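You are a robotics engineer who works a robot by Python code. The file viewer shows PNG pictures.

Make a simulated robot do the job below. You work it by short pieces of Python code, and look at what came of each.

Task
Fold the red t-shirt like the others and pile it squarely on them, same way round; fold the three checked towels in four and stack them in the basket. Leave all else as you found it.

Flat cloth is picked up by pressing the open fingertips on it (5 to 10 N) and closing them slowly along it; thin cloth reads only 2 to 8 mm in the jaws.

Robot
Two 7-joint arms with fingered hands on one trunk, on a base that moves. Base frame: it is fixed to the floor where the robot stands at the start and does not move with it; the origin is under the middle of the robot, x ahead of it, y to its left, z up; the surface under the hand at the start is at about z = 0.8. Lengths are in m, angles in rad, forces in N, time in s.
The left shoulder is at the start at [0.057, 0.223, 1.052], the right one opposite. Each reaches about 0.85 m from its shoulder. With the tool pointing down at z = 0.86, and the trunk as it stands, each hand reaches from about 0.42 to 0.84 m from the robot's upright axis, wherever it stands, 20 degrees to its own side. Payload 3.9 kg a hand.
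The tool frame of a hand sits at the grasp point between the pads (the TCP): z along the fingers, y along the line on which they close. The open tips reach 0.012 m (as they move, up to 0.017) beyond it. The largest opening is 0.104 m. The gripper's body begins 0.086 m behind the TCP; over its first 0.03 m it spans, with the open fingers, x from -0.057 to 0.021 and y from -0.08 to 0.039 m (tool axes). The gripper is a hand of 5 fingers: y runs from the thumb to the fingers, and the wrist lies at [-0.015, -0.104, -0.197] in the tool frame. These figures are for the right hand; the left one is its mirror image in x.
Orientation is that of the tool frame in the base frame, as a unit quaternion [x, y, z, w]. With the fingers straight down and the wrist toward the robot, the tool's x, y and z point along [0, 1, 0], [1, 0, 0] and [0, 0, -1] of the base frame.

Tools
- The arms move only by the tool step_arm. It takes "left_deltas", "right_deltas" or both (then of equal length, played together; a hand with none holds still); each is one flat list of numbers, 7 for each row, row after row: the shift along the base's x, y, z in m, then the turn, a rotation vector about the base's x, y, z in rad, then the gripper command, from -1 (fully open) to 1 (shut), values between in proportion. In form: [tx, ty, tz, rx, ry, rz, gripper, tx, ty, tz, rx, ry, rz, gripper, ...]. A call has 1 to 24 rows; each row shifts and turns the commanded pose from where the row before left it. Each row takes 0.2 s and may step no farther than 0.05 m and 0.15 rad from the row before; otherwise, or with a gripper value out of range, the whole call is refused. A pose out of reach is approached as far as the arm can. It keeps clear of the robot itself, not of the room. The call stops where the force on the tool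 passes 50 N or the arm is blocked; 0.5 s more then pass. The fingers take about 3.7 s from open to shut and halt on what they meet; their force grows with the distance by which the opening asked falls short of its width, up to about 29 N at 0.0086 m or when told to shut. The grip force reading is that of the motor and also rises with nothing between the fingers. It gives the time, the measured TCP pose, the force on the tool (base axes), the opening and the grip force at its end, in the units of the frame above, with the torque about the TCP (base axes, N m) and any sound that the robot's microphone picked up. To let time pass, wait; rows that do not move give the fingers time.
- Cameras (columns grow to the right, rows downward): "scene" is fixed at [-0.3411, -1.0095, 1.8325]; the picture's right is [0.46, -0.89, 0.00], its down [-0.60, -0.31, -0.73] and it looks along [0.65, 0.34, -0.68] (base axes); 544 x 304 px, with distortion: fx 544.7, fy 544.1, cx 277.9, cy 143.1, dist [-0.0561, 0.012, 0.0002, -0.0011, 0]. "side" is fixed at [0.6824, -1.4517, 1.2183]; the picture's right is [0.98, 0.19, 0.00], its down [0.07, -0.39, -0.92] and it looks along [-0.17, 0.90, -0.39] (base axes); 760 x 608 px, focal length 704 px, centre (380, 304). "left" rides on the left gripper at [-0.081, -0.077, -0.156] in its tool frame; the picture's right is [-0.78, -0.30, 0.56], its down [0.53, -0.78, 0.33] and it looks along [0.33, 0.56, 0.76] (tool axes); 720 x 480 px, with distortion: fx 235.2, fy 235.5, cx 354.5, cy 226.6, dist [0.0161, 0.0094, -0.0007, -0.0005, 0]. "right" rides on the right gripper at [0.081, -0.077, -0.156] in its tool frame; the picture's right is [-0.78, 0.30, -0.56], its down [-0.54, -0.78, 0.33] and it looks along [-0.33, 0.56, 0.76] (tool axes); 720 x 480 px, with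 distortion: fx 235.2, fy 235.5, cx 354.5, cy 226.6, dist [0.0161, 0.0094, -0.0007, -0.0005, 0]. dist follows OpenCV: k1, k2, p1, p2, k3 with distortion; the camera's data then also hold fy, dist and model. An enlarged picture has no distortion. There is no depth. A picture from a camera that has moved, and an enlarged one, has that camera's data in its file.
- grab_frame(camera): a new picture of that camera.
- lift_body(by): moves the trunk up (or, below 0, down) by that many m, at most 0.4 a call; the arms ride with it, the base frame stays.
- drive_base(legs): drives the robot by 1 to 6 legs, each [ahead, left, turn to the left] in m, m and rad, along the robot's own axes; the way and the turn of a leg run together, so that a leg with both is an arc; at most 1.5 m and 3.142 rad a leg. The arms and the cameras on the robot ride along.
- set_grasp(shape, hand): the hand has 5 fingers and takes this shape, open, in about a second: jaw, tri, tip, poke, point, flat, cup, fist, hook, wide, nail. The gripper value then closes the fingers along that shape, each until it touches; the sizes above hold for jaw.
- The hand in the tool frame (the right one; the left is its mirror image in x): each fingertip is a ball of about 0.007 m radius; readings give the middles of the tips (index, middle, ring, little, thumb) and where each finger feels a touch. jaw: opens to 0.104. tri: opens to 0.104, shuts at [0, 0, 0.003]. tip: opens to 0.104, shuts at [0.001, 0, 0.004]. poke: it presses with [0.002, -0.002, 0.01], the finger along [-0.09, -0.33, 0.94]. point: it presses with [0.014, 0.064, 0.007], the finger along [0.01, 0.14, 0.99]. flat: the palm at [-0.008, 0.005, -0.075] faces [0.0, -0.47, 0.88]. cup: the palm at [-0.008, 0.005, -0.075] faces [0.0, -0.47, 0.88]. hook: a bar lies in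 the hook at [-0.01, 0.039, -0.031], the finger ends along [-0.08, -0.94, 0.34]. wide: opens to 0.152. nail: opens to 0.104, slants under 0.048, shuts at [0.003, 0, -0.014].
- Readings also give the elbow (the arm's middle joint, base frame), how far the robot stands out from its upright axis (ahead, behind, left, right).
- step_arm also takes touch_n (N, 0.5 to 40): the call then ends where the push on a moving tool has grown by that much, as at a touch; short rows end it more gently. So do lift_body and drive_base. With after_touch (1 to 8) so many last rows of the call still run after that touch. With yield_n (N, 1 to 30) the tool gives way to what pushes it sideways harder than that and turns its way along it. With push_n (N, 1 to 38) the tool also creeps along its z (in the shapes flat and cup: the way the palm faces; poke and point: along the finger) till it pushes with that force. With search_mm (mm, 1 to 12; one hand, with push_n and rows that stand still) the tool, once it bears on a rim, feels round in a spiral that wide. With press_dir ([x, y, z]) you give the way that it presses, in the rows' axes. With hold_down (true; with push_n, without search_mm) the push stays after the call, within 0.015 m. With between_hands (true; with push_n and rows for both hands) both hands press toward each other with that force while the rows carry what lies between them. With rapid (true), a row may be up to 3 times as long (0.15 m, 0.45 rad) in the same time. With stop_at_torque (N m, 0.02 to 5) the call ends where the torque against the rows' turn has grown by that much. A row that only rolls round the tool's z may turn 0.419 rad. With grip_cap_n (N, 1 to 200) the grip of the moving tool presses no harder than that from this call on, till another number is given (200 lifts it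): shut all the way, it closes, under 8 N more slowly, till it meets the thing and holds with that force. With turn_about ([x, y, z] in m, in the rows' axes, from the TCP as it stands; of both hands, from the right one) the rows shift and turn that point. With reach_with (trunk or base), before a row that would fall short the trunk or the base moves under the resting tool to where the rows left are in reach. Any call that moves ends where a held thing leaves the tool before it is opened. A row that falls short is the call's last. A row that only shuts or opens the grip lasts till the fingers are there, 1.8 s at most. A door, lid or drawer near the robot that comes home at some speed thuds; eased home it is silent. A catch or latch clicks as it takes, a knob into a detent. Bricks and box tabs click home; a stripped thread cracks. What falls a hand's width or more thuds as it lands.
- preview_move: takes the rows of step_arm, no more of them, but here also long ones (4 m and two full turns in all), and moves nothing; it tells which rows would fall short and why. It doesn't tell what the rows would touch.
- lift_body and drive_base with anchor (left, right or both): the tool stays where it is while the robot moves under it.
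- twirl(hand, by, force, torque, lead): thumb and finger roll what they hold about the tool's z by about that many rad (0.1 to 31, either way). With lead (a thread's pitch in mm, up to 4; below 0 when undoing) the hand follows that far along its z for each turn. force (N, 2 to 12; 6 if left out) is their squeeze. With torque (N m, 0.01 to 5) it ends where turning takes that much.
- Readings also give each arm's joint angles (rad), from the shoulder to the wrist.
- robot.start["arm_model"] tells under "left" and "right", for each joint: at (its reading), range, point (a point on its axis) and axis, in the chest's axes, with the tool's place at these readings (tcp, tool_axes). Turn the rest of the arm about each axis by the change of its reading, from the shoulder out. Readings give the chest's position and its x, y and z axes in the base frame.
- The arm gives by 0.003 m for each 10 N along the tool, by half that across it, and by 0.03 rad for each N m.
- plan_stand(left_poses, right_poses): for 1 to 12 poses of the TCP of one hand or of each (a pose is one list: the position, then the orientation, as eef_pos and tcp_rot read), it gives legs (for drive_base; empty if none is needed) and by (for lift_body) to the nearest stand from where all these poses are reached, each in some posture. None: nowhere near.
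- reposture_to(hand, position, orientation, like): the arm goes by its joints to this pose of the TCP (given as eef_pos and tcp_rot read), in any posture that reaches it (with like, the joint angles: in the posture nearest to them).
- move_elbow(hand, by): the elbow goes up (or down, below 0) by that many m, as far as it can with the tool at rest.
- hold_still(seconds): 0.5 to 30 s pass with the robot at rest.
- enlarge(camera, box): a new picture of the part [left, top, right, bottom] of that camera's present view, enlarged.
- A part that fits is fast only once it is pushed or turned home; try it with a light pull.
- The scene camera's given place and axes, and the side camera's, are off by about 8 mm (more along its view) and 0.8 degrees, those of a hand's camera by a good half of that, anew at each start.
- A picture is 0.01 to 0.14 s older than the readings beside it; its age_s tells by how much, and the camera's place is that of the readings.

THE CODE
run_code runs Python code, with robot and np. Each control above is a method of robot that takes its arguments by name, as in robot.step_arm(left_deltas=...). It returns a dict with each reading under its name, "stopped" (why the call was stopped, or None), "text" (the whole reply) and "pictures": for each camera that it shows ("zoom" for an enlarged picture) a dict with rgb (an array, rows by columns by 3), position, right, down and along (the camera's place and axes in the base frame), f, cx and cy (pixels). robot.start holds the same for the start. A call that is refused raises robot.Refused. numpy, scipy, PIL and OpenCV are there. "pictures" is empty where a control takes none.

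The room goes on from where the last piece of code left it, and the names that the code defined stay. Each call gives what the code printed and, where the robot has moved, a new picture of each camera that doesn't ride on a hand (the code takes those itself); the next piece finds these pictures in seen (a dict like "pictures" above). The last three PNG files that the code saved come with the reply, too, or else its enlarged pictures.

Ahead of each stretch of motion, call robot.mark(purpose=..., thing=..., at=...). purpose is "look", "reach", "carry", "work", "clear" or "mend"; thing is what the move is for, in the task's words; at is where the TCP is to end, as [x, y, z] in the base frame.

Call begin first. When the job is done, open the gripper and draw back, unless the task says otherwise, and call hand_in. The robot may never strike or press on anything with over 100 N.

Request:
begin()

```text
The code runs in /workdir/runs/start0.
time: 0.0
left_eef_pos: [0.5169, -0.0616, 1.1022]
left_tcp_rot: [0.706, 0.708, 0.0, 0.0]
left_ft_force: [0.0, 0.0, 0.0]
left_ft_torque: [0.0, 0.0, 0.0]
left_opening: 0.1036
left_grip_force: 0.1
left_shape: jaw
left_fingertips: [[-0.0057, 0.0577, 0.0024], [0.0113, 0.0593, 0.004], [0.0284, 0.06, 0.0001], [0.043, 0.0574, -0.0195], [0.0001, -0.059, 0.0015]]
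left_joint angles: [2.203, 0.099, -1.374, 1.396, 1.363, -1.714, 1.267]
left_elbow: [0.348, 0.236, 1.204]
right_eef_pos: [0.3012, -0.4009, 0.9127]
right_tcp_rot: [0.708, 0.706, 0.001, -0.001]
right_ft_force: [0.0, 0.0, 0.0]
right_ft_torque: [0.0, 0.0, 0.0]
right_opening: 0.1036
right_grip_force: 0.1
right_shape: jaw
right_fingertips: [[0.0053, 0.0579, 0.003], [-0.0112, 0.0594, 0.004], [-0.028, 0.0589, 0.0001], [-0.0424, 0.0563, -0.0194], [-0.0001, -0.0588, 0.0023]]
right_joint angles: [-0.272, 1.007, 1.098, 2.482, 1.372, -1.738, 0.391]
right_elbow: [-0.002, -0.509, 0.904]
trunk travel left (down, up): [-0.177, 0.215]
robot x, y, heading: [0.0028, 0.0014, -0.005]
stands out: [0.59, 0.42, 0.3, 0.58]
chest position: [0.0184, -0.0022, 1.0584]
chest axes: [[0.9863, 0.0004, -0.165], [0.0, 1.0, 0.0021], [0.165, -0.002, 0.9863]]
at 0 s; pictures: scene, side
```

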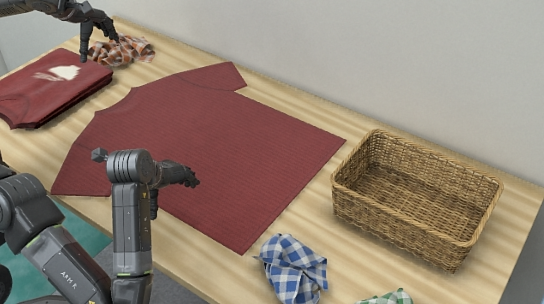

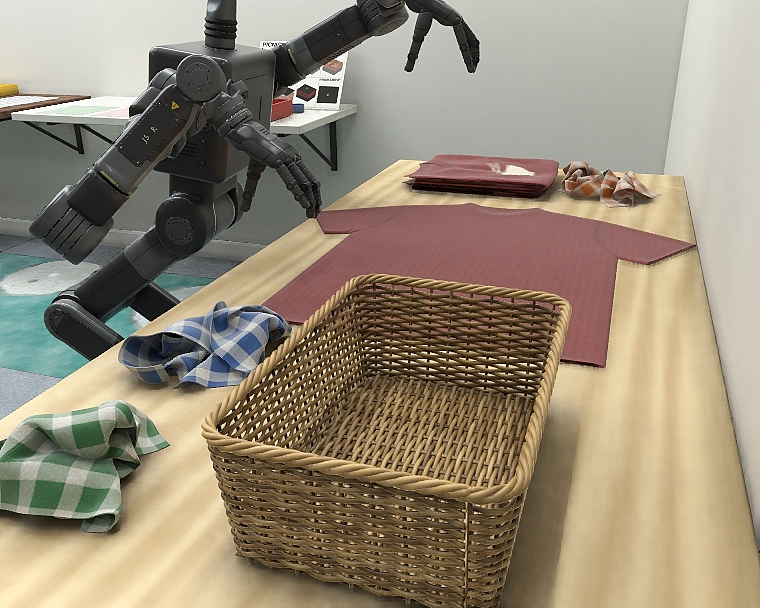

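```python
import numpy as np, cv2, json
from PIL import Image
print(robot.start.keys())
for k,v in robot.start['pictures'].items():
    print(k,{a:(b if a!='rgb' else b.shape) for a,b in v.items()})
print(robot.start['arm_model'])
L=robot.grab_frame(camera='left'); R=robot.grab_frame(camera='right')
for r in (L,R):
    for k,v in r['pictures'].items():
        print(k,{a:(b if a!='rgb' else b.shape) for a,b in v.items()})
Image.fromarray(L['pictures']['left']['rgb']).save('l.png')
Image.fromarray(R['pictures']['right']['rgb']).save('r.png')
z=robot.enlarge(camera='scene',box=[0,0,272,152])
print({a:(b if a!='rgb' else b.shape) for a,b in z['pictures']['zoom'].items()})
Image.fromarray(z['pictures']['zoom']['rgb']).save('z.png')
```

```text
dict_keys(['stopped', 'text', 'time', 'left_eef_pos', 'left_tcp_rot', 'left_ft_force', 'left_ft_torque', 'left_opening', 'left_grip_force', 'left_shape', 'left_fingertips', 'left_joint angles', 'left_elbow', 'right_eef_pos', 'right_tcp_rot', 'right_ft_force', 'right_ft_torque', 'right_opening', 'right_grip_force', 'right_shape', 'right_fingertips', 'right_joint angles', 'right_elbow', 'trunk travel left (down, up)', 'robot x, y, heading', 'stands out', 'chest position', 'chest axes', 'pictures', 'arm_model'])
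scene {'position': array([-0.3411, -1.0095,  1.8325]), 'right': array([ 0.463 , -0.8864,  0.    ]), 'down': array([-0.6024, -0.3146, -0.7336]), 'along': array([ 0.6503,  0.3396, -0.6796]), 'f': 544.7, 'cx': 277.9, 'cy': 143.1, 'fy': 544.1, 'dist': array([-0.0561,  0.012 ,  0.0002, -0.0011,  0.    ]), 'model': 'radial', 'age_s': 0.105, 'rgb': (304, 544, 3)}
right {'position': array([ 0.2233, -0.3192,  1.0682]), 'right': array([ 0.2963, -0.7761,  0.5566]), 'down': array([-0.7767, -0.535 , -0.3324]), 'along': array([ 0.5557, -0.3339, -0.7614]), 'f': 235.2, 'cx': 354.5, 'cy': 226.6, 'fy': 235.5, 'dist': array([ 0.0161,  0.0094, -0.0007, -0.0005,  0.    ]), 'model': 'radial', 'age_s': 0.104, 'rgb': (480, 720, 3)}
left {'position': array([ 0.4394, -0.1428,  1.258 ]), 'right': array([-0.294 , -0.7776, -0.5558]), 'down': array([-0.7785,  0.5322, -0.3327]), 'along': array([ 0.5545,  0.3349, -0.7618]), 'f': 235.2, 'cx': 354.5, 'cy': 226.6, 'fy': 235.5, 'dist': array([ 0.0161,  0.0094, -0.0007, -0.0005,  0.    ]), 'model': 'radial', 'age_s': 0.094, 'rgb': (480, 720, 3)}
side {'position': array([ 0.6824, -1.4517,  1.2183]), 'right': array([0.9823, 0.1872, 0.    ]), 'down': array([ 0.0737, -0.3867, -0.9193]), 'along': array([-0.1721,  0.903 , -0.3936]), 'f': 704.1, 'cx': 380.0, 'cy': 304.0, 'age_s': 0.097, 'rgb': (608, 760, 3)}
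{'left': {'at': [2.2033, 0.09896, -1.37305, 1.39644, 1.36293, -1.71356, 1.26728], 'range': [[-1.15192, 2.96706], [-0.40143, 2.56563], [-2.56563, 2.56563], [0.03491, 2.51327], [-2.86234, 2.86234], [-2.00713, 2.00713], [-3.00197, 3.00197]], 'point': [[0.0392, 0.1557, 0.0002], [0.0392, 0.2252, 0.0001], [0.118, 0.235, 0.0579], [0.3012, 0.2384, 0.1973], [0.3269, 0.1525, 0.2387], [0.3478, -0.0415, 0.3038], [0.3877, -0.0416, 0.266]], 'axis': [[-0.0003, -1.0, 0.002], [-0.5918, 0.0018, 0.8061], [-0.8022, -0.0998, -0.5887], [0.5958, -0.1973, -0.7785], [-0.1013, 0.9432, -0.3165], [-0.6566, -0.3024, -0.691], [-0.7254, 0.0022, 0.6883]], 'slides': [False, False, False, False, False, False, False], 'tcp': [0.4834, -0.0571, 0.1266], 'tool_axes': [[-0.0009, 1.0, -0.0042], [0.9863, 0.0016, 0.1651], [0.1651, -0.004, -0.9863]]}, 'right': {'at': [-0.27245, 1.00653, 1.09799, 2.48133, 1.37235, -1.73905, 0.39078], 'range': [[-1.15192, 2.96706], [-0.40143, 2.56563], [-2.56563, 2.56563], [0.03491, 2.51327], [-2.86234, 2.86234], [-2.00713, 2.00713], [-3.00197, 3.00197]], 'point': [[0.039, -0.1514, 0.0008], [0.039, -0.2209, 0.001], [0.0249, -0.304, -0.0495], [0.0047, -0.5075, -0.1552], [0.0621, -0.4889, -0.0769], [0.1662, -0.4114, 0.0826], [0.2061, -0.4116, 0.0448]], 'axis': [[-0.0003, -1.0, 0.002], [-0.9633, 0.0009, 0.2684], [-0.1438, -0.846, -0.5134], [-0.7545, -0.242, 0.6101], [0.5063, 0.3769, 0.7756], [0.2607, -0.9243, 0.2789], [0.7256, -0.003, -0.6881]], 'slides': [False, False, False, False, False, False, False], 'tcp': [0.3018, -0.3971, -0.0947], 'tool_axes': [[0.0016, 1.0, -0.0027], [0.9862, -0.0011, 0.1653], [0.1653, -0.0029, -0.9862]]}}
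left {'position': array([ 0.4394, -0.1428,  1.258 ]), 'right': array([-0.294 , -0.7776, -0.5558]), 'down': array([-0.7785,  0.5322, -0.3327]), 'along': array([ 0.5545,  0.3349, -0.7618]), 'f': 235.2, 'cx': 354.5, 'cy': 226.6, 'fy': 235.5, 'dist': array([ 0.0161,  0.0094, -0.0007, -0.0005,  0.    ]), 'model': 'radial', 'age_s': 0.094, 'rgb': (480, 720, 3)}
right {'position': array([ 0.2233, -0.3192,  1.0682]), 'right': array([ 0.2963, -0.7761,  0.5566]), 'down': array([-0.7767, -0.535 , -0.3324]), 'along': array([ 0.5557, -0.3339, -0.7614]), 'f': 235.2, 'cx': 354.5, 'cy': 226.6, 'fy': 235.5, 'dist': array([ 0.0161,  0.0094, -0.0007, -0.0005,  0.    ]), 'model': 'radial', 'age_s': 0.104, 'rgb': (480, 720, 3)}
{'position': array([-0.3411, -1.0095,  1.8325]), 'right': array([ 0.463 , -0.8864,  0.    ]), 'down': array([-0.6024, -0.3146, -0.7336]), 'along': array([ 0.6503,  0.3396, -0.6796]), 'f': 1071.3, 'cx': 555.4, 'cy': 287.9, 'age_s': 0.105, 'rgb': (307, 544, 3)}
at 0 s; pictures: l.png, r.png, z.png
```

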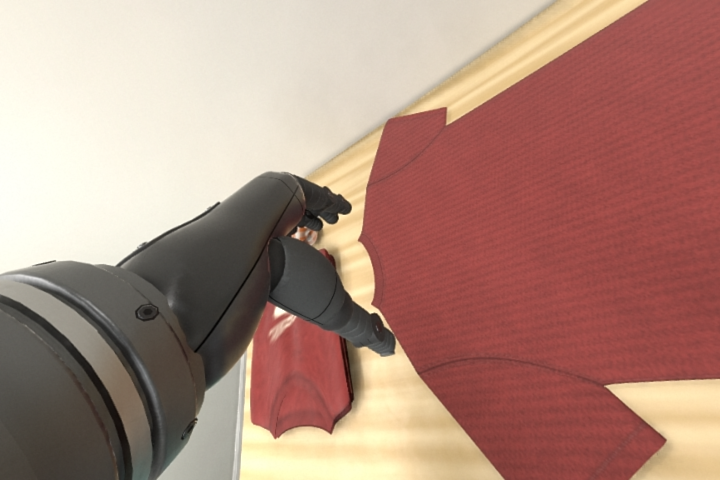

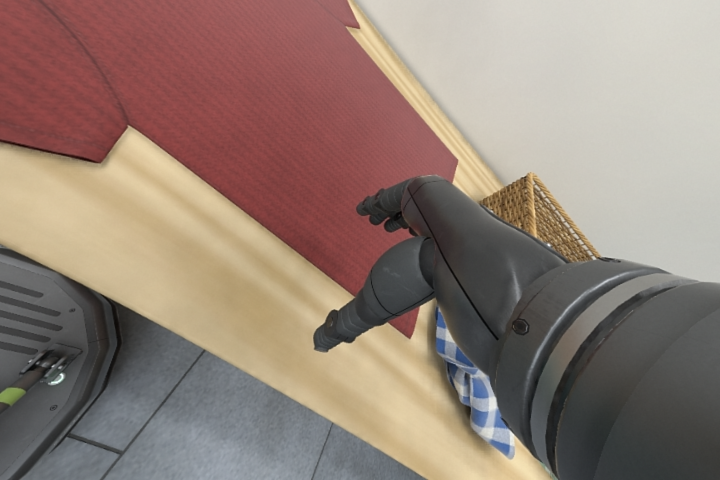

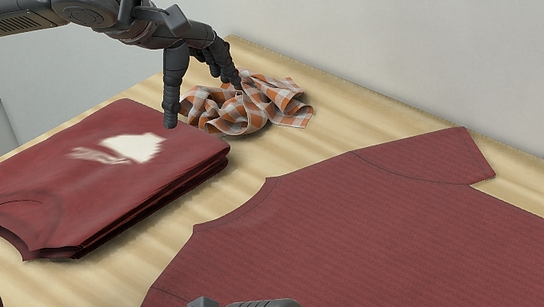

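```python
from scipy.spatial.transform import Rotation as Rot
def K_of(p):
    return np.array([[p['f'],0,p['cx']],[0,p.get('fy',p['f']),p['cy']],[0,0,1.]])
def Rm(p):
    return np.array([p['right'],p['down'],p['along']])
def proj(p,P):
    P=np.atleast_2d(np.array(P,float))
    c=(P-p['position'])@Rm(p).T
    x=c[:,0]/c[:,2]; y=c[:,1]/c[:,2]
    if 'dist' in p and p['dist'] is not None:
        k1,k2,p1,p2,k3=p['dist']
        r2=x*x+y*y
        r2c=np.minimum(r2,6)
        rad=1+k1*r2c+k2*r2c**2+k3*r2c**3
        x,y=x*rad+2*p1*x*y+p2*(r2+2*x*x), y*rad+p1*(r2+2*y*y)+2*p2*x*y
    u=p['f']*x+p['cx']; v=p.get('fy',p['f'])*y+p['cy']
    u=np.where(c[:,2]>0.01,u,-1e4); v=np.where(c[:,2]>0.01,v,-1e4)
    return np.stack([u,v],1)
def ray(p,uv):
    uv=np.atleast_2d(np.array(uv,float))
    d=np.array(p['dist'],float) if 'dist' in p and p['dist'] is not None else np.zeros(5)
    n=cv2.undistortPoints(uv.reshape(-1,1,2),K_of(p),d).reshape(-1,2)
    r=np.c_[n,np.ones(len(n))]@Rm(p)
    return r/np.linalg.norm(r,axis=1,keepdims=True)
def onz(p,uv,z=0.8):
    r=ray(p,uv); t=(z-p['position'][2])/r[:,2]
    return p['position']+r*t[:,None]
def tri(ps,uvs):
    A=np.zeros((3,3));b=np.zeros(3)
    for p,uv in zip(ps,uvs):
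        r=ray(p,uv)[0]; M=np.eye(3)-np.outer(r,r); A+=M; b+=M@p['position']
    X=np.linalg.solve(A,b)
    return X,[float(np.linalg.norm(proj(p,X)[0]-uv)) for p,uv in zip(ps,uvs)]
def topview(p,xr=(0.1,1.1),yr=(-1.2,0.9),z=0.8,res=0.002,grid=0.1):
    # image: up = +x, left = +y
    xs=np.arange(xr[1],xr[0],-res); ys=np.arange(yr[1],yr[0],-res)
    X,Y=np.meshgrid(xs,ys,indexing='ij')
    uv=proj(p,np.c_[X.ravel(),Y.ravel(),np.full(X.size,z)]).astype(np.float32)
    im=cv2.remap(p['rgb'],uv[:,0].reshape(X.shape),uv[:,1].reshape(X.shape),cv2.INTER_CUBIC)
    im=np.ascontiguousarray(im)
    if grid:
        ov=im.copy()
        for x in np.arange(np.ceil(xr[0]/grid)*grid,xr[1],grid):
            r=int(round((xr[1]-x)/res)); cv2.line(ov,(0,r),(im.shape[1],r),(0,255,255),1)
        for y in np.arange(np.ceil(yr[0]/grid)*grid,yr[1],grid):
            c=int(round((yr[1]-y)/res)); cv2.line(ov,(c,0),(c,im.shape[0]),(0,255,255),1)
        im=cv2.addWeighted(ov,0.35,im,0.65,0)
        for x in np.arange(np.ceil(xr[0]/grid)*grid,xr[1],grid):
            r=int(round((xr[1]-x)/res)); cv2.putText(im,'%.2f'%x,(2,r-2),0,0.4,(0,0,255),1)
        for y in np.arange(np.ceil(yr[0]/grid)*grid,yr[1],grid):
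            c=int(round((yr[1]-y)/res)); cv2.putText(im,'%.2f'%y,(c+2,12),0,0.4,(0,0,255),1)
    return im
def save(im,n): Image.fromarray(im).save(n)
def zoom(cam,box):
    return robot.enlarge(camera=cam,box=list(box))['pictures']['zoom']
def grab(cam):
    return robot.grab_frame(camera=cam)['pictures'][cam]
S0=robot.start['pictures']
save(topview(S0['scene']),'t1.png')
z1=zoom('scene',[0,30,150,140]); save(cv2.resize(z1['rgb'],None,fx=2,fy=2,interpolation=cv2.INTER_CUBIC),'z1.png')
z2=zoom('side',[390,130,580,220]); save(z2['rgb'],'z2.png')
print(z1['rgb'].shape,z2['rgb'].shape)
```

```text
(307, 544, 3) (608, 760, 3)
at 0 s; pictures: t1.png, z1.png, z2.png
```

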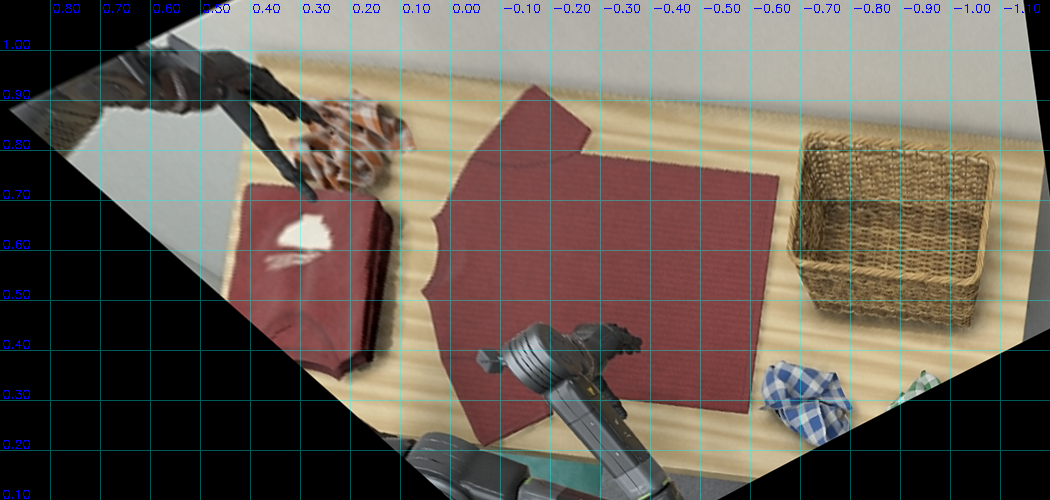

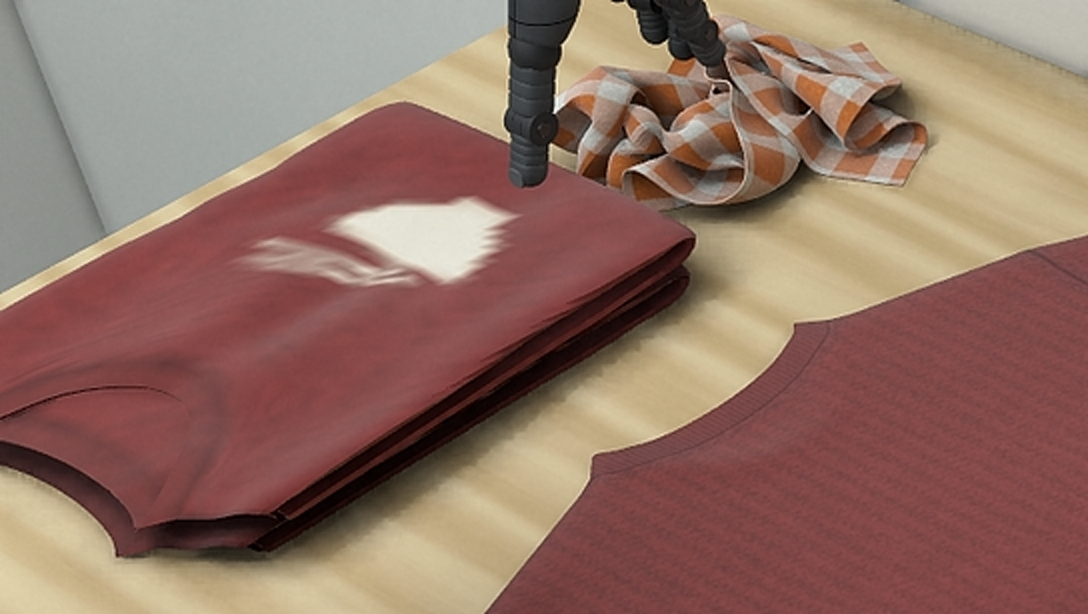

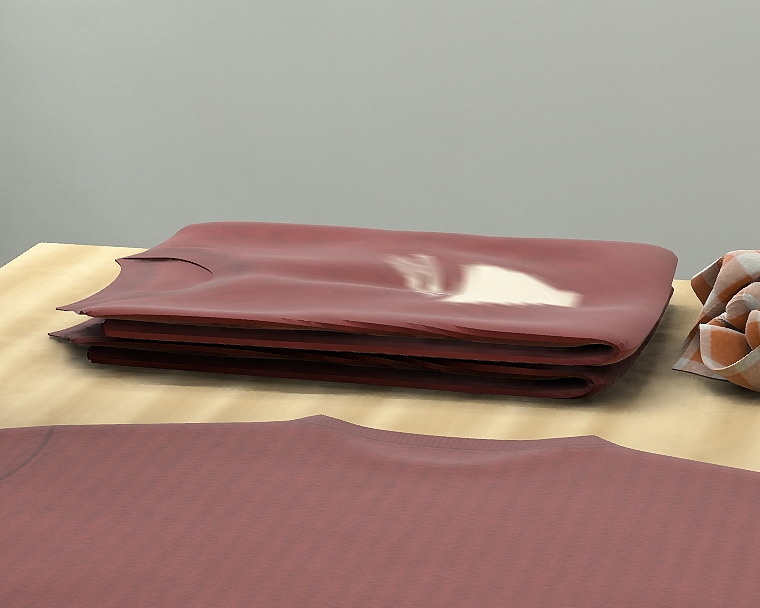

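```python
a=zoom('side',[395,145,485,205]); save(a['rgb'],'z1.png')
b=zoom('side',[480,145,570,205]); save(b['rgb'],'z2.png')
c=zoom('left',[230,220,400,450]); save(c['rgb'],'z3.png')
print(c['rgb'].shape)
```

```text
(482, 720, 3)
at 0 s; pictures: z1.png, z2.png, z3.png
```

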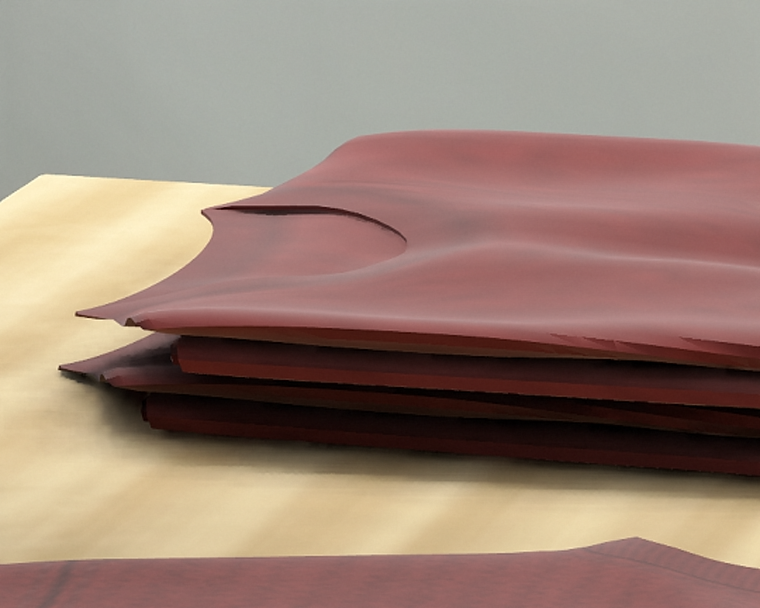

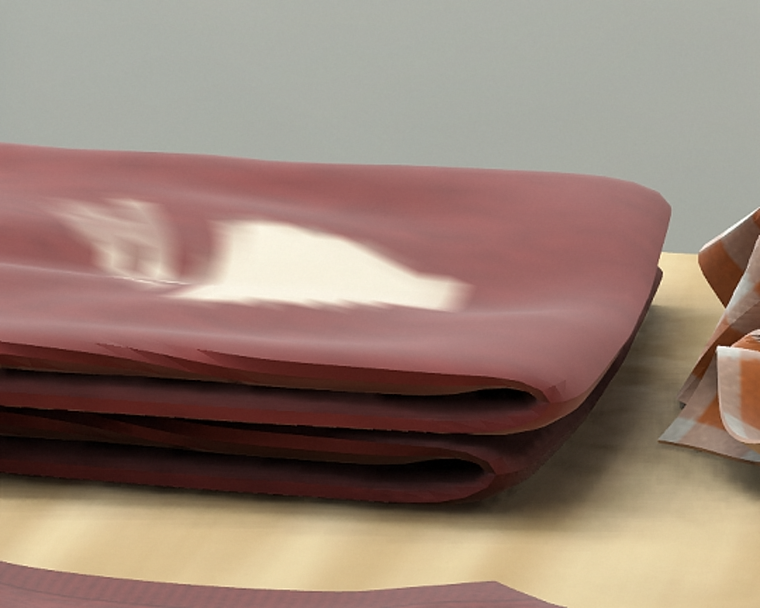

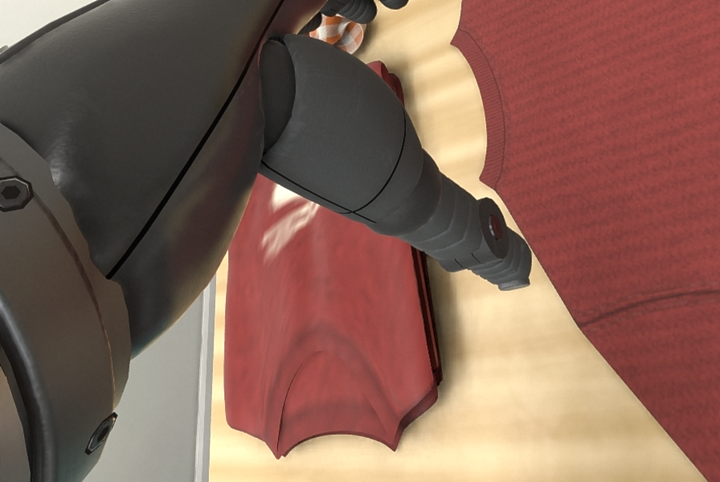

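```python
cams={k:grab(k) for k in ['scene','side','left','right']}
def redmask(im):
    f=im.astype(float)+1
    return ((f[...,0]/f[...,1]>1.3)&(f[...,2]/f[...,1]>0.85)&(f[...,0]>50)).astype(np.uint8)
for k,p in cams.items():
    m=redmask(cv2.GaussianBlur(p['rgb'],(3,3),0))
    cs,_=cv2.findContours(m,cv2.RETR_EXTERNAL,cv2.CHAIN_APPROX_NONE)
    cs=sorted(cs,key=cv2.contourArea)[::-1][:2]
    for c in cs:
        ap=cv2.approxPolyDP(c,2.0,True).reshape(-1,2)
        print(k,cv2.contourArea(c))
        W=onz(p,ap)
        print('  ',[(tuple(int(q) for q in a),tuple(np.round(w[:2],3).tolist())) for a,w in zip(ap,W)])
save(topview(cams['left'],yr=(-0.9,0.6)),'t1.png')
save(topview(cams['right'],yr=(-0.9,0.6)),'t2.png')
save(topview(cams['side'],yr=(-1.3,0.6)),'t3.png')
```

```text
scene 26635.5
   [((344, 140), (0.744, -0.652)), ((237, 94), (0.787, -0.278)), ((235, 89), (0.806, -0.259)), ((243, 86), (0.831, -0.274)), ((244, 81), (0.855, -0.263)), ((231, 62), (0.927, -0.171)), ((223, 62), (0.915, -0.147)), ((180, 72), (0.802, -0.053)), ((132, 88), (0.661, 0.031)), ((113, 106), (0.563, 0.025)), ((97, 111), (0.522, 0.052)), ((70, 148), (0.361, 0.01)), ((51, 193), (0.212, -0.066)), ((109, 195), (0.276, -0.203)), ((111, 182), (0.314, -0.178)), ((105, 172), (0.335, -0.14)), ((105, 162), (0.364, -0.115)), ((92, 160), (0.354, -0.078)), ((90, 152), (0.375, -0.051)), ((96, 147), (0.398, -0.052)), ((101, 147), (0.405, -0.065)), ((108, 153), (0.395, -0.098)), ((119, 149), (0.422, -0.115)), ((144, 148), (0.457, -0.174)), ((156, 161), (0.431, -0.235)), ((169, 159), (0.454, -0.262)), ((185, 165), (0.455, -0.313)), ((199, 182), (0.421, -0.381)), ((193, 187), (0.399, -0.377)), ((184, 183), (0.4, -0.349)), ((170, 183), (0.383, -0.316)), ((159, 188), (0.355, -0.302)), ((157, 205), (0.306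, -0.332)), ((236, 252), (0.276, -0.579)), ((243, 253), (0.281, -0.595))]
scene 5043.0
   [((111, 70), (0.707, 0.156)), ((89, 59), (0.723, 0.265)), ((81, 62), (0.697, 0.277)), ((77, 54), (0.727, 0.324)), ((68, 50), (0.732, 0.369)), ((56, 49), (0.717, 0.412)), ((0, 80), (0.497, 0.443)), ((0, 117), (0.365, 0.294)), ((11, 127), (0.348, 0.228)), ((23, 123), (0.377, 0.21)), ((28, 126), (0.375, 0.187)), ((22, 127), (0.363, 0.199)), ((31, 128), (0.372, 0.172)), ((33, 122), (0.395, 0.187)), ((41, 121), (0.409, 0.169)), ((47, 114), (0.441, 0.177)), ((80, 92), (0.569, 0.164)), ((84, 92), (0.575, 0.153)), ((73, 101), (0.525, 0.152)), ((109, 77), (0.673, 0.136))]
side 28082.0
   [((263, 304), (0.326, -0.525)), ((278, 312), (0.358, -0.549)), ((289, 323), (0.385, -0.584)), ((301, 323), (0.402, -0.58)), ((352, 276), (0.432, -0.384)), ((374, 272), (0.464, -0.359)), ((545, 290), (0.746, -0.388)), ((566, 298), (0.776, -0.415)), ((572, 306), (0.784, -0.446)), ((561, 358), (0.76, -0.621)), ((604, 365), (0.812, -0.631)), ((616, 260), (0.872, -0.22)), ((622, 258), (0.884, -0.207)), ((648, 263), (0.925, -0.226)), ((693, 245), (1.024, -0.106)), ((609, 223), (0.884, 0.014)), ((539, 209), (0.744, 0.096)), ((508, 210), (0.677, 0.075)), ((466, 204), (0.583, 0.108)), ((318, 212), (0.272, -0.018)), ((315, 217), (0.276, -0.057)), ((325, 232), (0.324, -0.156)), ((350, 234), (0.376, -0.16))]
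side 3395.0
   [((407, 183), (0.421, 0.282)), ((435, 183), (0.491, 0.295)), ((416, 182), (0.442, 0.297)), ((419, 178), (0.443, 0.342)), ((450, 178), (0.522, 0.357)), ((476, 182), (0.591, 0.326)), ((488, 180), (0.62, 0.353)), ((491, 182), (0.629, 0.333)), ((487, 183), (0.619, 0.32)), ((492, 184), (0.632, 0.312)), ((489, 186), (0.626, 0.289)), ((471, 186), (0.582, 0.281)), ((530, 189), (0.726, 0.277)), ((524, 188), (0.711, 0.284)), ((520, 184), (0.701, 0.325)), ((522, 182), (0.706, 0.347)), ((549, 186), (0.772, 0.317)), ((556, 175), (0.794, 0.444)), ((557, 163), (0.802, 0.6)), ((547, 160), (0.776, 0.637)), ((440, 155), (0.464, 0.651)), ((422, 164), (0.428, 0.515)), ((419, 170), (0.43, 0.437)), ((424, 171), (0.445, 0.427)), ((420, 175), (0.441, 0.377)), ((411, 175), (0.418, 0.373)), ((414, 179), (0.432, 0.329))]
left 124791.0
   [((719, 0), (0.739, -0.586)), ((648, 0), (0.814, -0.573)), ((448, 126), (0.858, -0.251)), ((444, 123), (0.873, -0.249)), ((444, 109), (0.91, -0.269)), ((391, 118), (1.01, -0.162)), ((386, 122), (1.011, -0.146)), ((368, 185), (0.86, -0.02)), ((364, 228), (0.753, 0.036)), ((360, 238), (0.735, 0.056)), ((368, 249), (0.697, 0.046)), ((375, 268), (0.646, 0.047)), ((376, 294), (0.593, 0.067)), ((373, 303), (0.579, 0.081)), ((385, 315), (0.547, 0.064)), ((394, 336), (0.505, 0.062)), ((400, 340), (0.495, 0.053)), ((422, 377), (0.43, 0.04)), ((505, 479), (0.304, -0.015)), ((628, 479), (0.294, -0.136)), ((662, 444), (0.315, -0.183)), ((663, 439), (0.318, -0.187)), ((606, 390), (0.361, -0.175)), ((604, 384), (0.366, -0.177)), ((632, 380), (0.365, -0.203)), ((719, 377), (0.355, -0.263))]
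left 9589.5
   [((266, 301), (0.731, 0.409)), ((253, 336), (0.657, 0.475)), ((252, 420), (0.47, 0.491)), ((269, 429), (0.441, 0.433)), ((275, 436), (0.425, 0.415)), ((298, 424), (0.43, 0.342)), ((317, 425), (0.417, 0.29)), ((329, 431), (0.402, 0.262)), ((334, 421), (0.414, 0.245)), ((349, 408), (0.425, 0.204)), ((349, 383), (0.462, 0.19)), ((346, 380), (0.469, 0.195)), ((341, 353), (0.518, 0.192)), ((342, 340), (0.54, 0.181)), ((345, 339), (0.539, 0.173)), ((298, 316), (0.64, 0.296)), ((274, 337), (0.623, 0.39)), ((274, 331), (0.637, 0.388)), ((271, 330), (0.644, 0.399)), ((290, 314), (0.656, 0.322)), ((275, 317), (0.671, 0.379)), ((274, 304), (0.708, 0.378))]
right 76724.0
   [((0, 0), (0.403, -0.061)), ((0, 140), (0.299, -0.144)), ((100, 161), (0.32, -0.186)), ((125, 127), (0.361, -0.175)), ((132, 125), (0.367, -0.176)), ((354, 295), (0.326, -0.471)), ((364, 285), (0.346, -0.482)), ((377, 260), (0.392, -0.491)), ((391, 247), (0.427, -0.51)), ((414, 235), (0.479, -0.552)), ((409, 231), (0.479, -0.539)), ((409, 226), (0.489, -0.537)), ((416, 233), (0.486, -0.556)), ((422, 233), (0.495, -0.57)), ((417, 222), (0.51, -0.553)), ((410, 223), (0.497, -0.538)), ((406, 228), (0.481, -0.531)), ((399, 227), (0.473, -0.516)), ((389, 231), (0.452, -0.498)), ((384, 227), (0.453, -0.487)), ((389, 217), (0.477, -0.491)), ((374, 224), (0.445, -0.467)), ((370, 221), (0.445, -0.459)), ((369, 214), (0.456, -0.453)), ((362, 215), (0.446, -0.442)), ((357, 211), (0.446, -0.431)), ((357, 206), (0.455, -0.428)), ((368, 196), (0.487, -0.44)), ((376, 196), (0.498, -0.454)), ((381, 189), (0.519, -0.459)), ((419, 175), (0.627, -0.534)), ((437, 174), (0.676, -0.584)), ((449, 181), (0.689, -0.625)), ((452, 180), (0.702, -0.635)), ((457, 160), (0.791, -0.646)), ((345, 28), (0.851, -0.245)), ((348, 25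), (0.872, -0.245)), ((358, 26), (0.907, -0.261)), ((347, 0), (0.958, -0.208))]
right 439.0
   [((418, 306), (0.362, -0.587)), ((388, 321), (0.318, -0.536)), ((410, 336), (0.314, -0.58))]
at 0 s; pictures: t1.png, t2.png, t3.png
```

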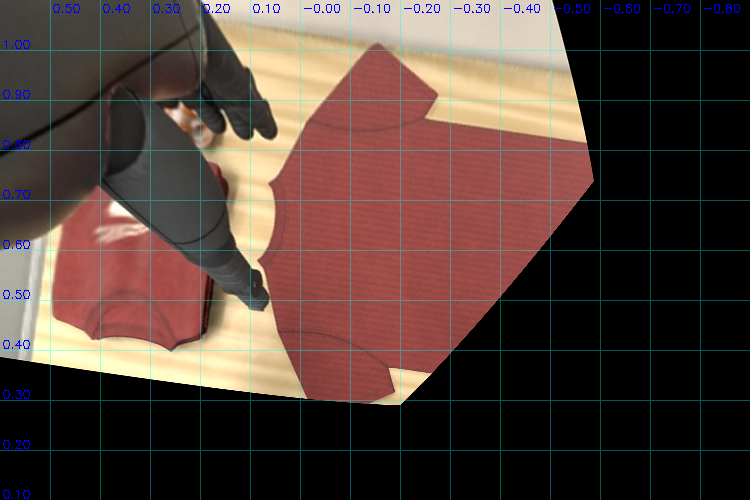

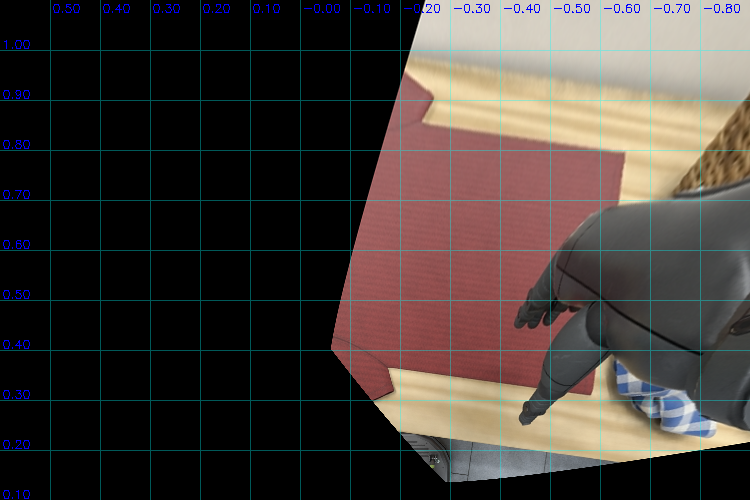

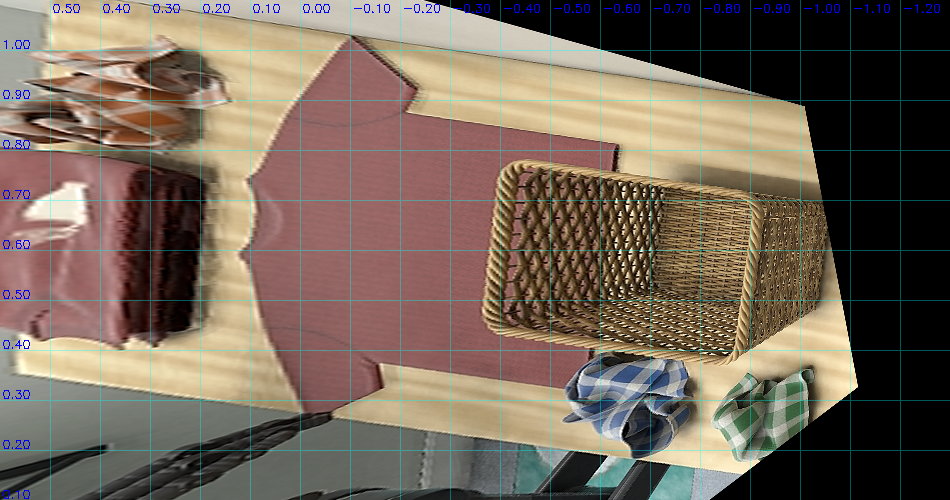

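```python
obs={'A':{'scene':(346,140),'side':(605,367),'right':(458,160)},
'B':{'scene':(242,255),'right':(411,338)},
'C':{'scene':(233,91),'side':(618,258),'left':(446,125),'right':(345,27)},
'D':{'scene':(247,85),'side':(648,265),'left':(446,107),'right':(359,27)},
'E':{'scene':(232,61),'side':(696,245),'left':(387,118)},
'F':{'scene':(131,87),'side':(539,208),'left':(359,238)},
'G':{'scene':(96,112),'side':(470,203),'left':(372,304)},
'H':{'side':(351,234),'left':(604,384),'right':(128,124)},
'I':{'side':(324,234),'left':(667,440),'right':(101,163)},
'J':{'scene':(49,194),'side':(315,216)}}
def crop_at(cam,p,uv,h=12,S=8):
    # use an enlarged picture, resample to the original camera's pixel frame
    W=p['rgb'].shape[1];H=p['rgb'].shape[0]
    hw=W/12;hh=H/12
    l=min(max(uv[0]-hw,0),W-2*hw);t=min(max(uv[1]-hh,0),H-2*hh)
    z=zoom(cam,[int(l),int(t),int(l+2*hw),int(t+2*hh)])
    g=(np.arange(2*h*S)+0.5)/S-h
    U,V=np.meshgrid(uv[0]+g,uv[1]+g)
    r=ray(p,np.c_[U.ravel(),V.ravel()])
    q=proj(z,z['position']+r).astype(np.float32)
    return cv2.remap(z['rgb'],q[:,0].reshape(U.shape),q[:,1].reshape(U.shape),cv2.INTER_CUBIC)
tiles=[]
for n,o in obs.items():
    for c,uv in o.items():
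        im=np.ascontiguousarray(crop_at(c,cams[c],uv,h=10,S=8))
        for k in range(-8,9,4):
            for j in range(-8,9,4):
                cv2.circle(im,(80+k*8,80+j*8),1,(0,255,255) if (k or j) else (0,0,255),-1)
        cv2.circle(im,(80,80),2,(0,0,255),-1)
        cv2.putText(im,n+' '+c,(2,12),0,0.45,(0,0,0),1)
        tiles.append(im)
while len(tiles)%6: tiles.append(np.zeros_like(tiles[0]))
M=np.vstack([np.hstack(tiles[i:i+6]) for i in range(0,len(tiles),6)])
save(M,'m.png')
```

```text
at 0 s; pictures: m.png
```

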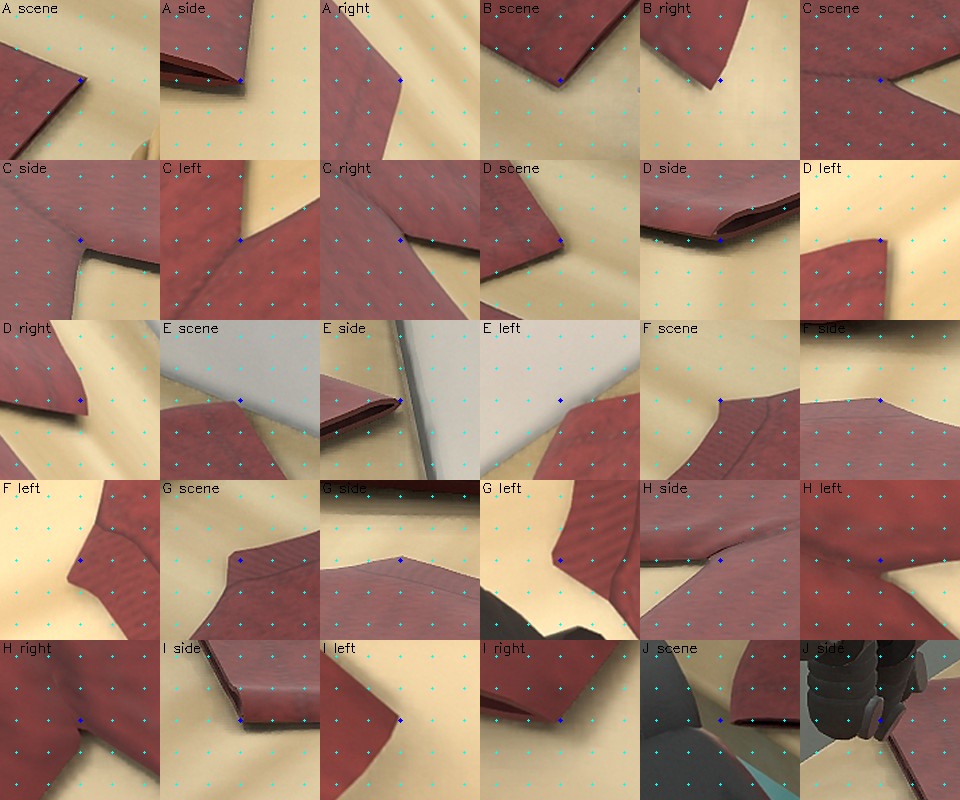

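```python
off={'A':{'scene':(.9,-.25),'side':(.4,.25),'right':(.25,.5)},
'B':{'scene':(-.25,.9),'right':(-1.1,1.25)},
'C':{'scene':(1.25,0),'side':(.6,1.1),'left':(.1,.25),'right':(.6,-.5)},
'D':{'scene':(.4,.9),'side':(-.25,-.1),'left':(.9,0),'right':(.9,1.9)},
'E':{'scene':(-.5,.25),'side':(0,.25),'left':(1.25,1)},
'F':{'scene':(0,0),'side':(0,-.25),'left':(-1.5,2.4)},
'G':{'scene':(-1.1,-.9),'side':(0,-.4),'left':(-.9,0)},
'H':{'side':(-1,-.4),'left':(.25,1.9),'right':(.4,1.1)},
'I':{'side':(.25,.25),'left':(-.1,-.25),'right':(-.25,.25)},
'J':{'scene':(1.5,.25),'side':(1.1,2.1)}}
OB={n:{c:np.array(obs[n][c],float)+off[n][c] for c in obs[n]} for n in obs}
from scipy.optimize import least_squares
def corr(p,d):
    # d: camera-frame shift (3) and rotvec (3)
    R=Rm(p); q=dict(p)
    q['position']=p['position']+np.array(d[:3])@R
    R2=Rot.from_rotvec(d[3:]).as_matrix().T@R
    q['right'],q['down'],q['along']=R2
    return q
cn=['scene','side','left','right']; pn=list(OB)
sig={'scene':[.006,.006,.012,.008,.008,.008],'side':[.006,.006,.012,.008,.008,.008],'left':[.003,.003,.005,.005,.005,.005],'right':[.003,.003,.005,.005,.005,.005]}
def res(x):
    D=x[:24].reshape(4,6); zt=x[24]; P=x[25:].reshape(-1,3); r=[]
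    cc={c:corr(cams[c],D[i]) for i,c in enumerate(cn)}
    for i,c in enumerate(cn): r+=list(D[i]/sig[c])
    for j,n in enumerate(pn):
        r.append((P[j,2]-zt)/0.0015)
        for c,uv in OB[n].items(): r+=list((proj(cc[c],P[j])[0]-uv)/0.5)
    r.append((zt-0.8)/0.05)
    return np.array(r)
P0=np.array([onz(cams[list(OB[n])[-1]],OB[n][list(OB[n])[-1]])[0] for n in pn])
sol=least_squares(res,np.r_[np.zeros(24),0.8,P0.ravel()])
D=sol.x[:24].reshape(4,6);print(np.round(D,4),sol.x[24],sol.cost)
PT=dict(zip(pn,sol.x[25:].reshape(-1,3)))
cov=np.linalg.inv(sol.jac.T@sol.jac); print('sd z',cov[24,24]**.5, np.round(np.sqrt(np.diag(cov))[25:31],4))
for n in pn: print(n,np.round(PT[n],4))
CD=dict(zip(cn,D))
```

```text
[[ 0.0033 -0.0027  0.0045  0.0197  0.0071  0.0106]
 [-0.0024  0.0037  0.0017  0.0006 -0.0111  0.0146]
 [ 0.0003  0.001   0.0029 -0.0071  0.0011 -0.0003]
 [ 0.0009 -0.0006 -0.0043 -0.0054  0.0013 -0.0025]] 0.8001942694944003 28.90002531703853
sd z 0.0035930991814663365 [0.0039 0.0036 0.0035 0.0026 0.0031 0.0035]
A [ 0.7972 -0.655   0.8006]
B [ 0.3085 -0.5863  0.7998]
C [ 0.8577 -0.2447  0.7997]
D [ 0.9017 -0.2701  0.8004]
E [ 1.0024 -0.1508  0.8006]
F [0.7265 0.0645 0.8011]
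G [0.5758 0.0859 0.8012]
H [ 0.3634 -0.1742  0.8014]
I [ 0.3164 -0.1877  0.8024]
J [ 0.2566 -0.042   0.7947]
at 0 s; pictures: none, as the robot has not moved
```

```python
def C(p,cam): return corr(p,CD[cam])
def G(cam): return C(grab(cam),cam)
def Z(cam,box): return C(zoom(cam,box),cam)
cc={c:C(cams[c],c) for c in cn}
save(topview(cc['scene'],yr=(-1.25,0.65)),'t1.png')
a=Z('side',[395,145,485,205]); b=Z('side',[480,145,570,205]); c=Z('left',[230,220,400,450]); d=Z('scene',[0,30,150,140])
# pile points
print('collar tip near', tri([a,c,d],[(76,314),(396,451),(135/2,528/2)]))
print('collar tip far', tri([a,c],[(202,211),(279,455)]))
print('lower collar tip near', tri([a,d],[(58,367),(118/2,556/2)]))
print('shoulder near', tri([a,c,d],[(140,323),(436,400),(279/2,514/2)]))
print('fold corner near', tri([b,d],[(560,392),(694/2,236/2)]))
print('fold corner far', tri([b,d],[(660,192),(402/2,101/2)]))
for z in (0.83,0.84,0.85):
    print(z,onz(c,[(226,425),(225,330),(436,400),(412,240)],z))
print('table', onz(cc['side'],[(398,160),(683,176),(0,420),(758,560),(130,334)],0.798))
print('table', onz(cc['scene'],[(113,17),(544,190),(500,296),(0,78),(60,197),(215,304)],0.798))
```

```text
collar tip near (array([0.39929073, 0.23699041, 0.82250215]), [13.436484829059928, 5.806929375920816, 0.5599784951350697])
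collar tip far (array([0.41947454, 0.38375882, 0.8225    ]), [1.1111822315089863, 0.3984417343469279])
lower collar tip near (array([0.39431864, 0.25264399, 0.80224461]), [4.643486127251222, 1.3258085066125456])
shoulder near (array([0.42848199, 0.16525222, 0.8381387 ]), [16.307898661636234, 13.832058476211772, 6.120378435889958])
fold corner near (array([0.74023644, 0.14153515, 0.83130011]), [5.980618049755411, 1.3629387895692013])
fold corner far (array([0.77570429, 0.40422976, 0.83121038]), [3.3332541003935234, 0.8419115048607686])
0.83 [[0.45985756 0.45261241 0.83      ]
 [0.54802309 0.44646662 0.83      ]
 [0.4202002  0.17752795 0.83      ]
 [0.54467577 0.16136963 0.83      ]]
0.84 [[0.45939364 0.43864236 0.84      ]
 [0.54548612 0.43264108 0.84      ]
 [0.42066874 0.17002597 0.84      ]
 [0.54221751 0.15424758 0.84      ]]
0.85 [[0.45892971 0.42467231 0.85      ]
 [0.54294915 0.41881554 0.85      ]
 [0.42113728 0.16252399 0.85      ]
 [0.53975925 0.14712553 0.85      ]]
table [[ 0.3353506   0.54558899  0.798     ]
 [ 1.08742     0.42759657  0.798     ]
 [ 0.13296041 -0.88102588  0.798     ]
 [ 0.88638355 -0.96478438  0.798     ]
 [ 0.16295097 -0.65382356  0.798     ]]
table [[ 1.07141829  0.42715171  0.798     ]
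 [ 0.84786781 -1.19254649  0.798     ]
 [ 0.46798364 -1.14518831  0.798     ]
 [ 0.57407876  0.49970366  0.798     ]
 [ 0.25815661 -0.0733441   0.798     ]
 [ 0.17356419 -0.597355    0.798     ]]
at 0 s; pictures: t1.png
```

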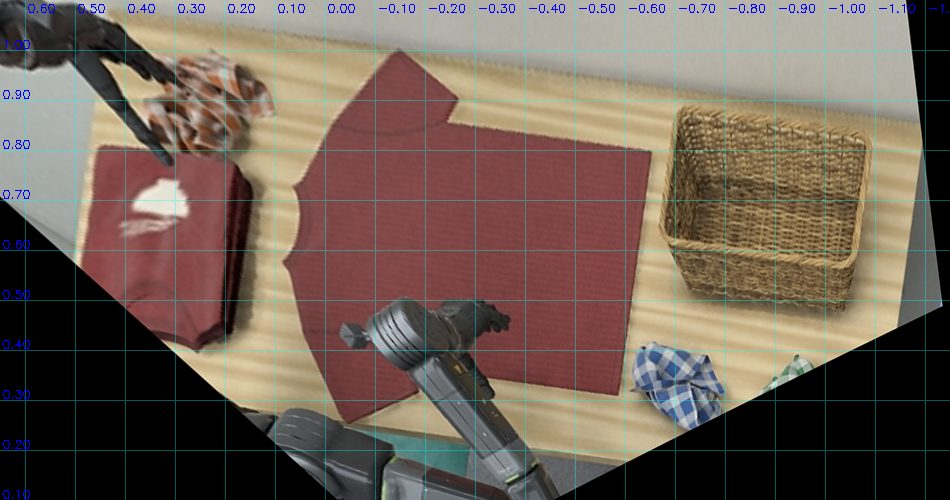

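```python
import time
TH=np.radians(-8.1)
RT=Rot.from_euler('z',TH)
def W(u,v,z): return RT.apply([u,v,z])
def T(P): return RT.inv().apply(np.array(P,float))
R0=Rot.from_matrix(np.array([[0,1,0],[1,0,0],[0,0,-1.]]))
def ori(yaw=0,pitch=0,roll=0):
    # table frame. yaw about z; pitch>0: fingertips point ahead (along tool y); roll>0: fingertips lean to the hand's left
    return RT*Rot.from_euler('z',yaw,degrees=True)*Rot.from_euler('y',-pitch,degrees=True)*Rot.from_euler('x',roll,degrees=True)*R0
def pose(u,v,z,yaw=0,pitch=0,roll=0): return list(W(u,v,z))+list(ori(yaw,pitch,roll).as_quat())
for n in pn: print(n,np.round(T(PT[n]),3))
for name,l,r in [('near',[pose(.29,-.03,.81,-60),pose(.5,-.03,1.0,-60),pose(.70,-.03,.82,-60)],[pose(.4,-.5,.81,60),pose(.59,-.5,.82,60)]),
  ('near0',[pose(.29,-.03,.81,0),pose(.5,-.03,1.0,0),pose(.70,-.03,.82,0)],[pose(.4,-.5,.81,0),pose(.59,-.5,.82,0)]),
  ('far0',[pose(.95,-.03,.81,0),pose(.6,-.03,.82,0)],[pose(.86,-.5,.81,0),pose(.68,-.5,.82,0)]),
  ('far60',[pose(.96,-.03,.81,-60),pose(.6,-.03,.82,-60)],[pose(.87,-.5,.81,60),pose(.68,-.5,.82,60)])]:
    o=robot.plan_stand(left_poses=l,right_poses=r)
    print(name,o['text'])
z=zoom('side',[0,0,380,400]); save(z['rgb'],'z1.png')
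```

```text
A [ 0.882 -0.536  0.801]
B [ 0.388 -0.537  0.8  ]
C [ 0.884 -0.121  0.8  ]
D [ 0.931 -0.14   0.8  ]
E [ 1.014 -0.008  0.801]
F [0.71  0.166 0.801]
G [0.558 0.166 0.801]
H [ 0.384 -0.121  0.801]
I [ 0.34  -0.141  0.802]
J [ 0.26  -0.005  0.795]
near legs: [[0.225, -0.225, 0.0]]
by: 0.2
near0 legs: [[0.15, -0.225, 0.0]]
by: 0.2
far0 legs: [[0.15, -0.225, 0.0], [0.0, 0.0, -0.262]]
by: 0.0
far60 legs: None
by: None
at 0 s; pictures: scene, side, z1.png
```

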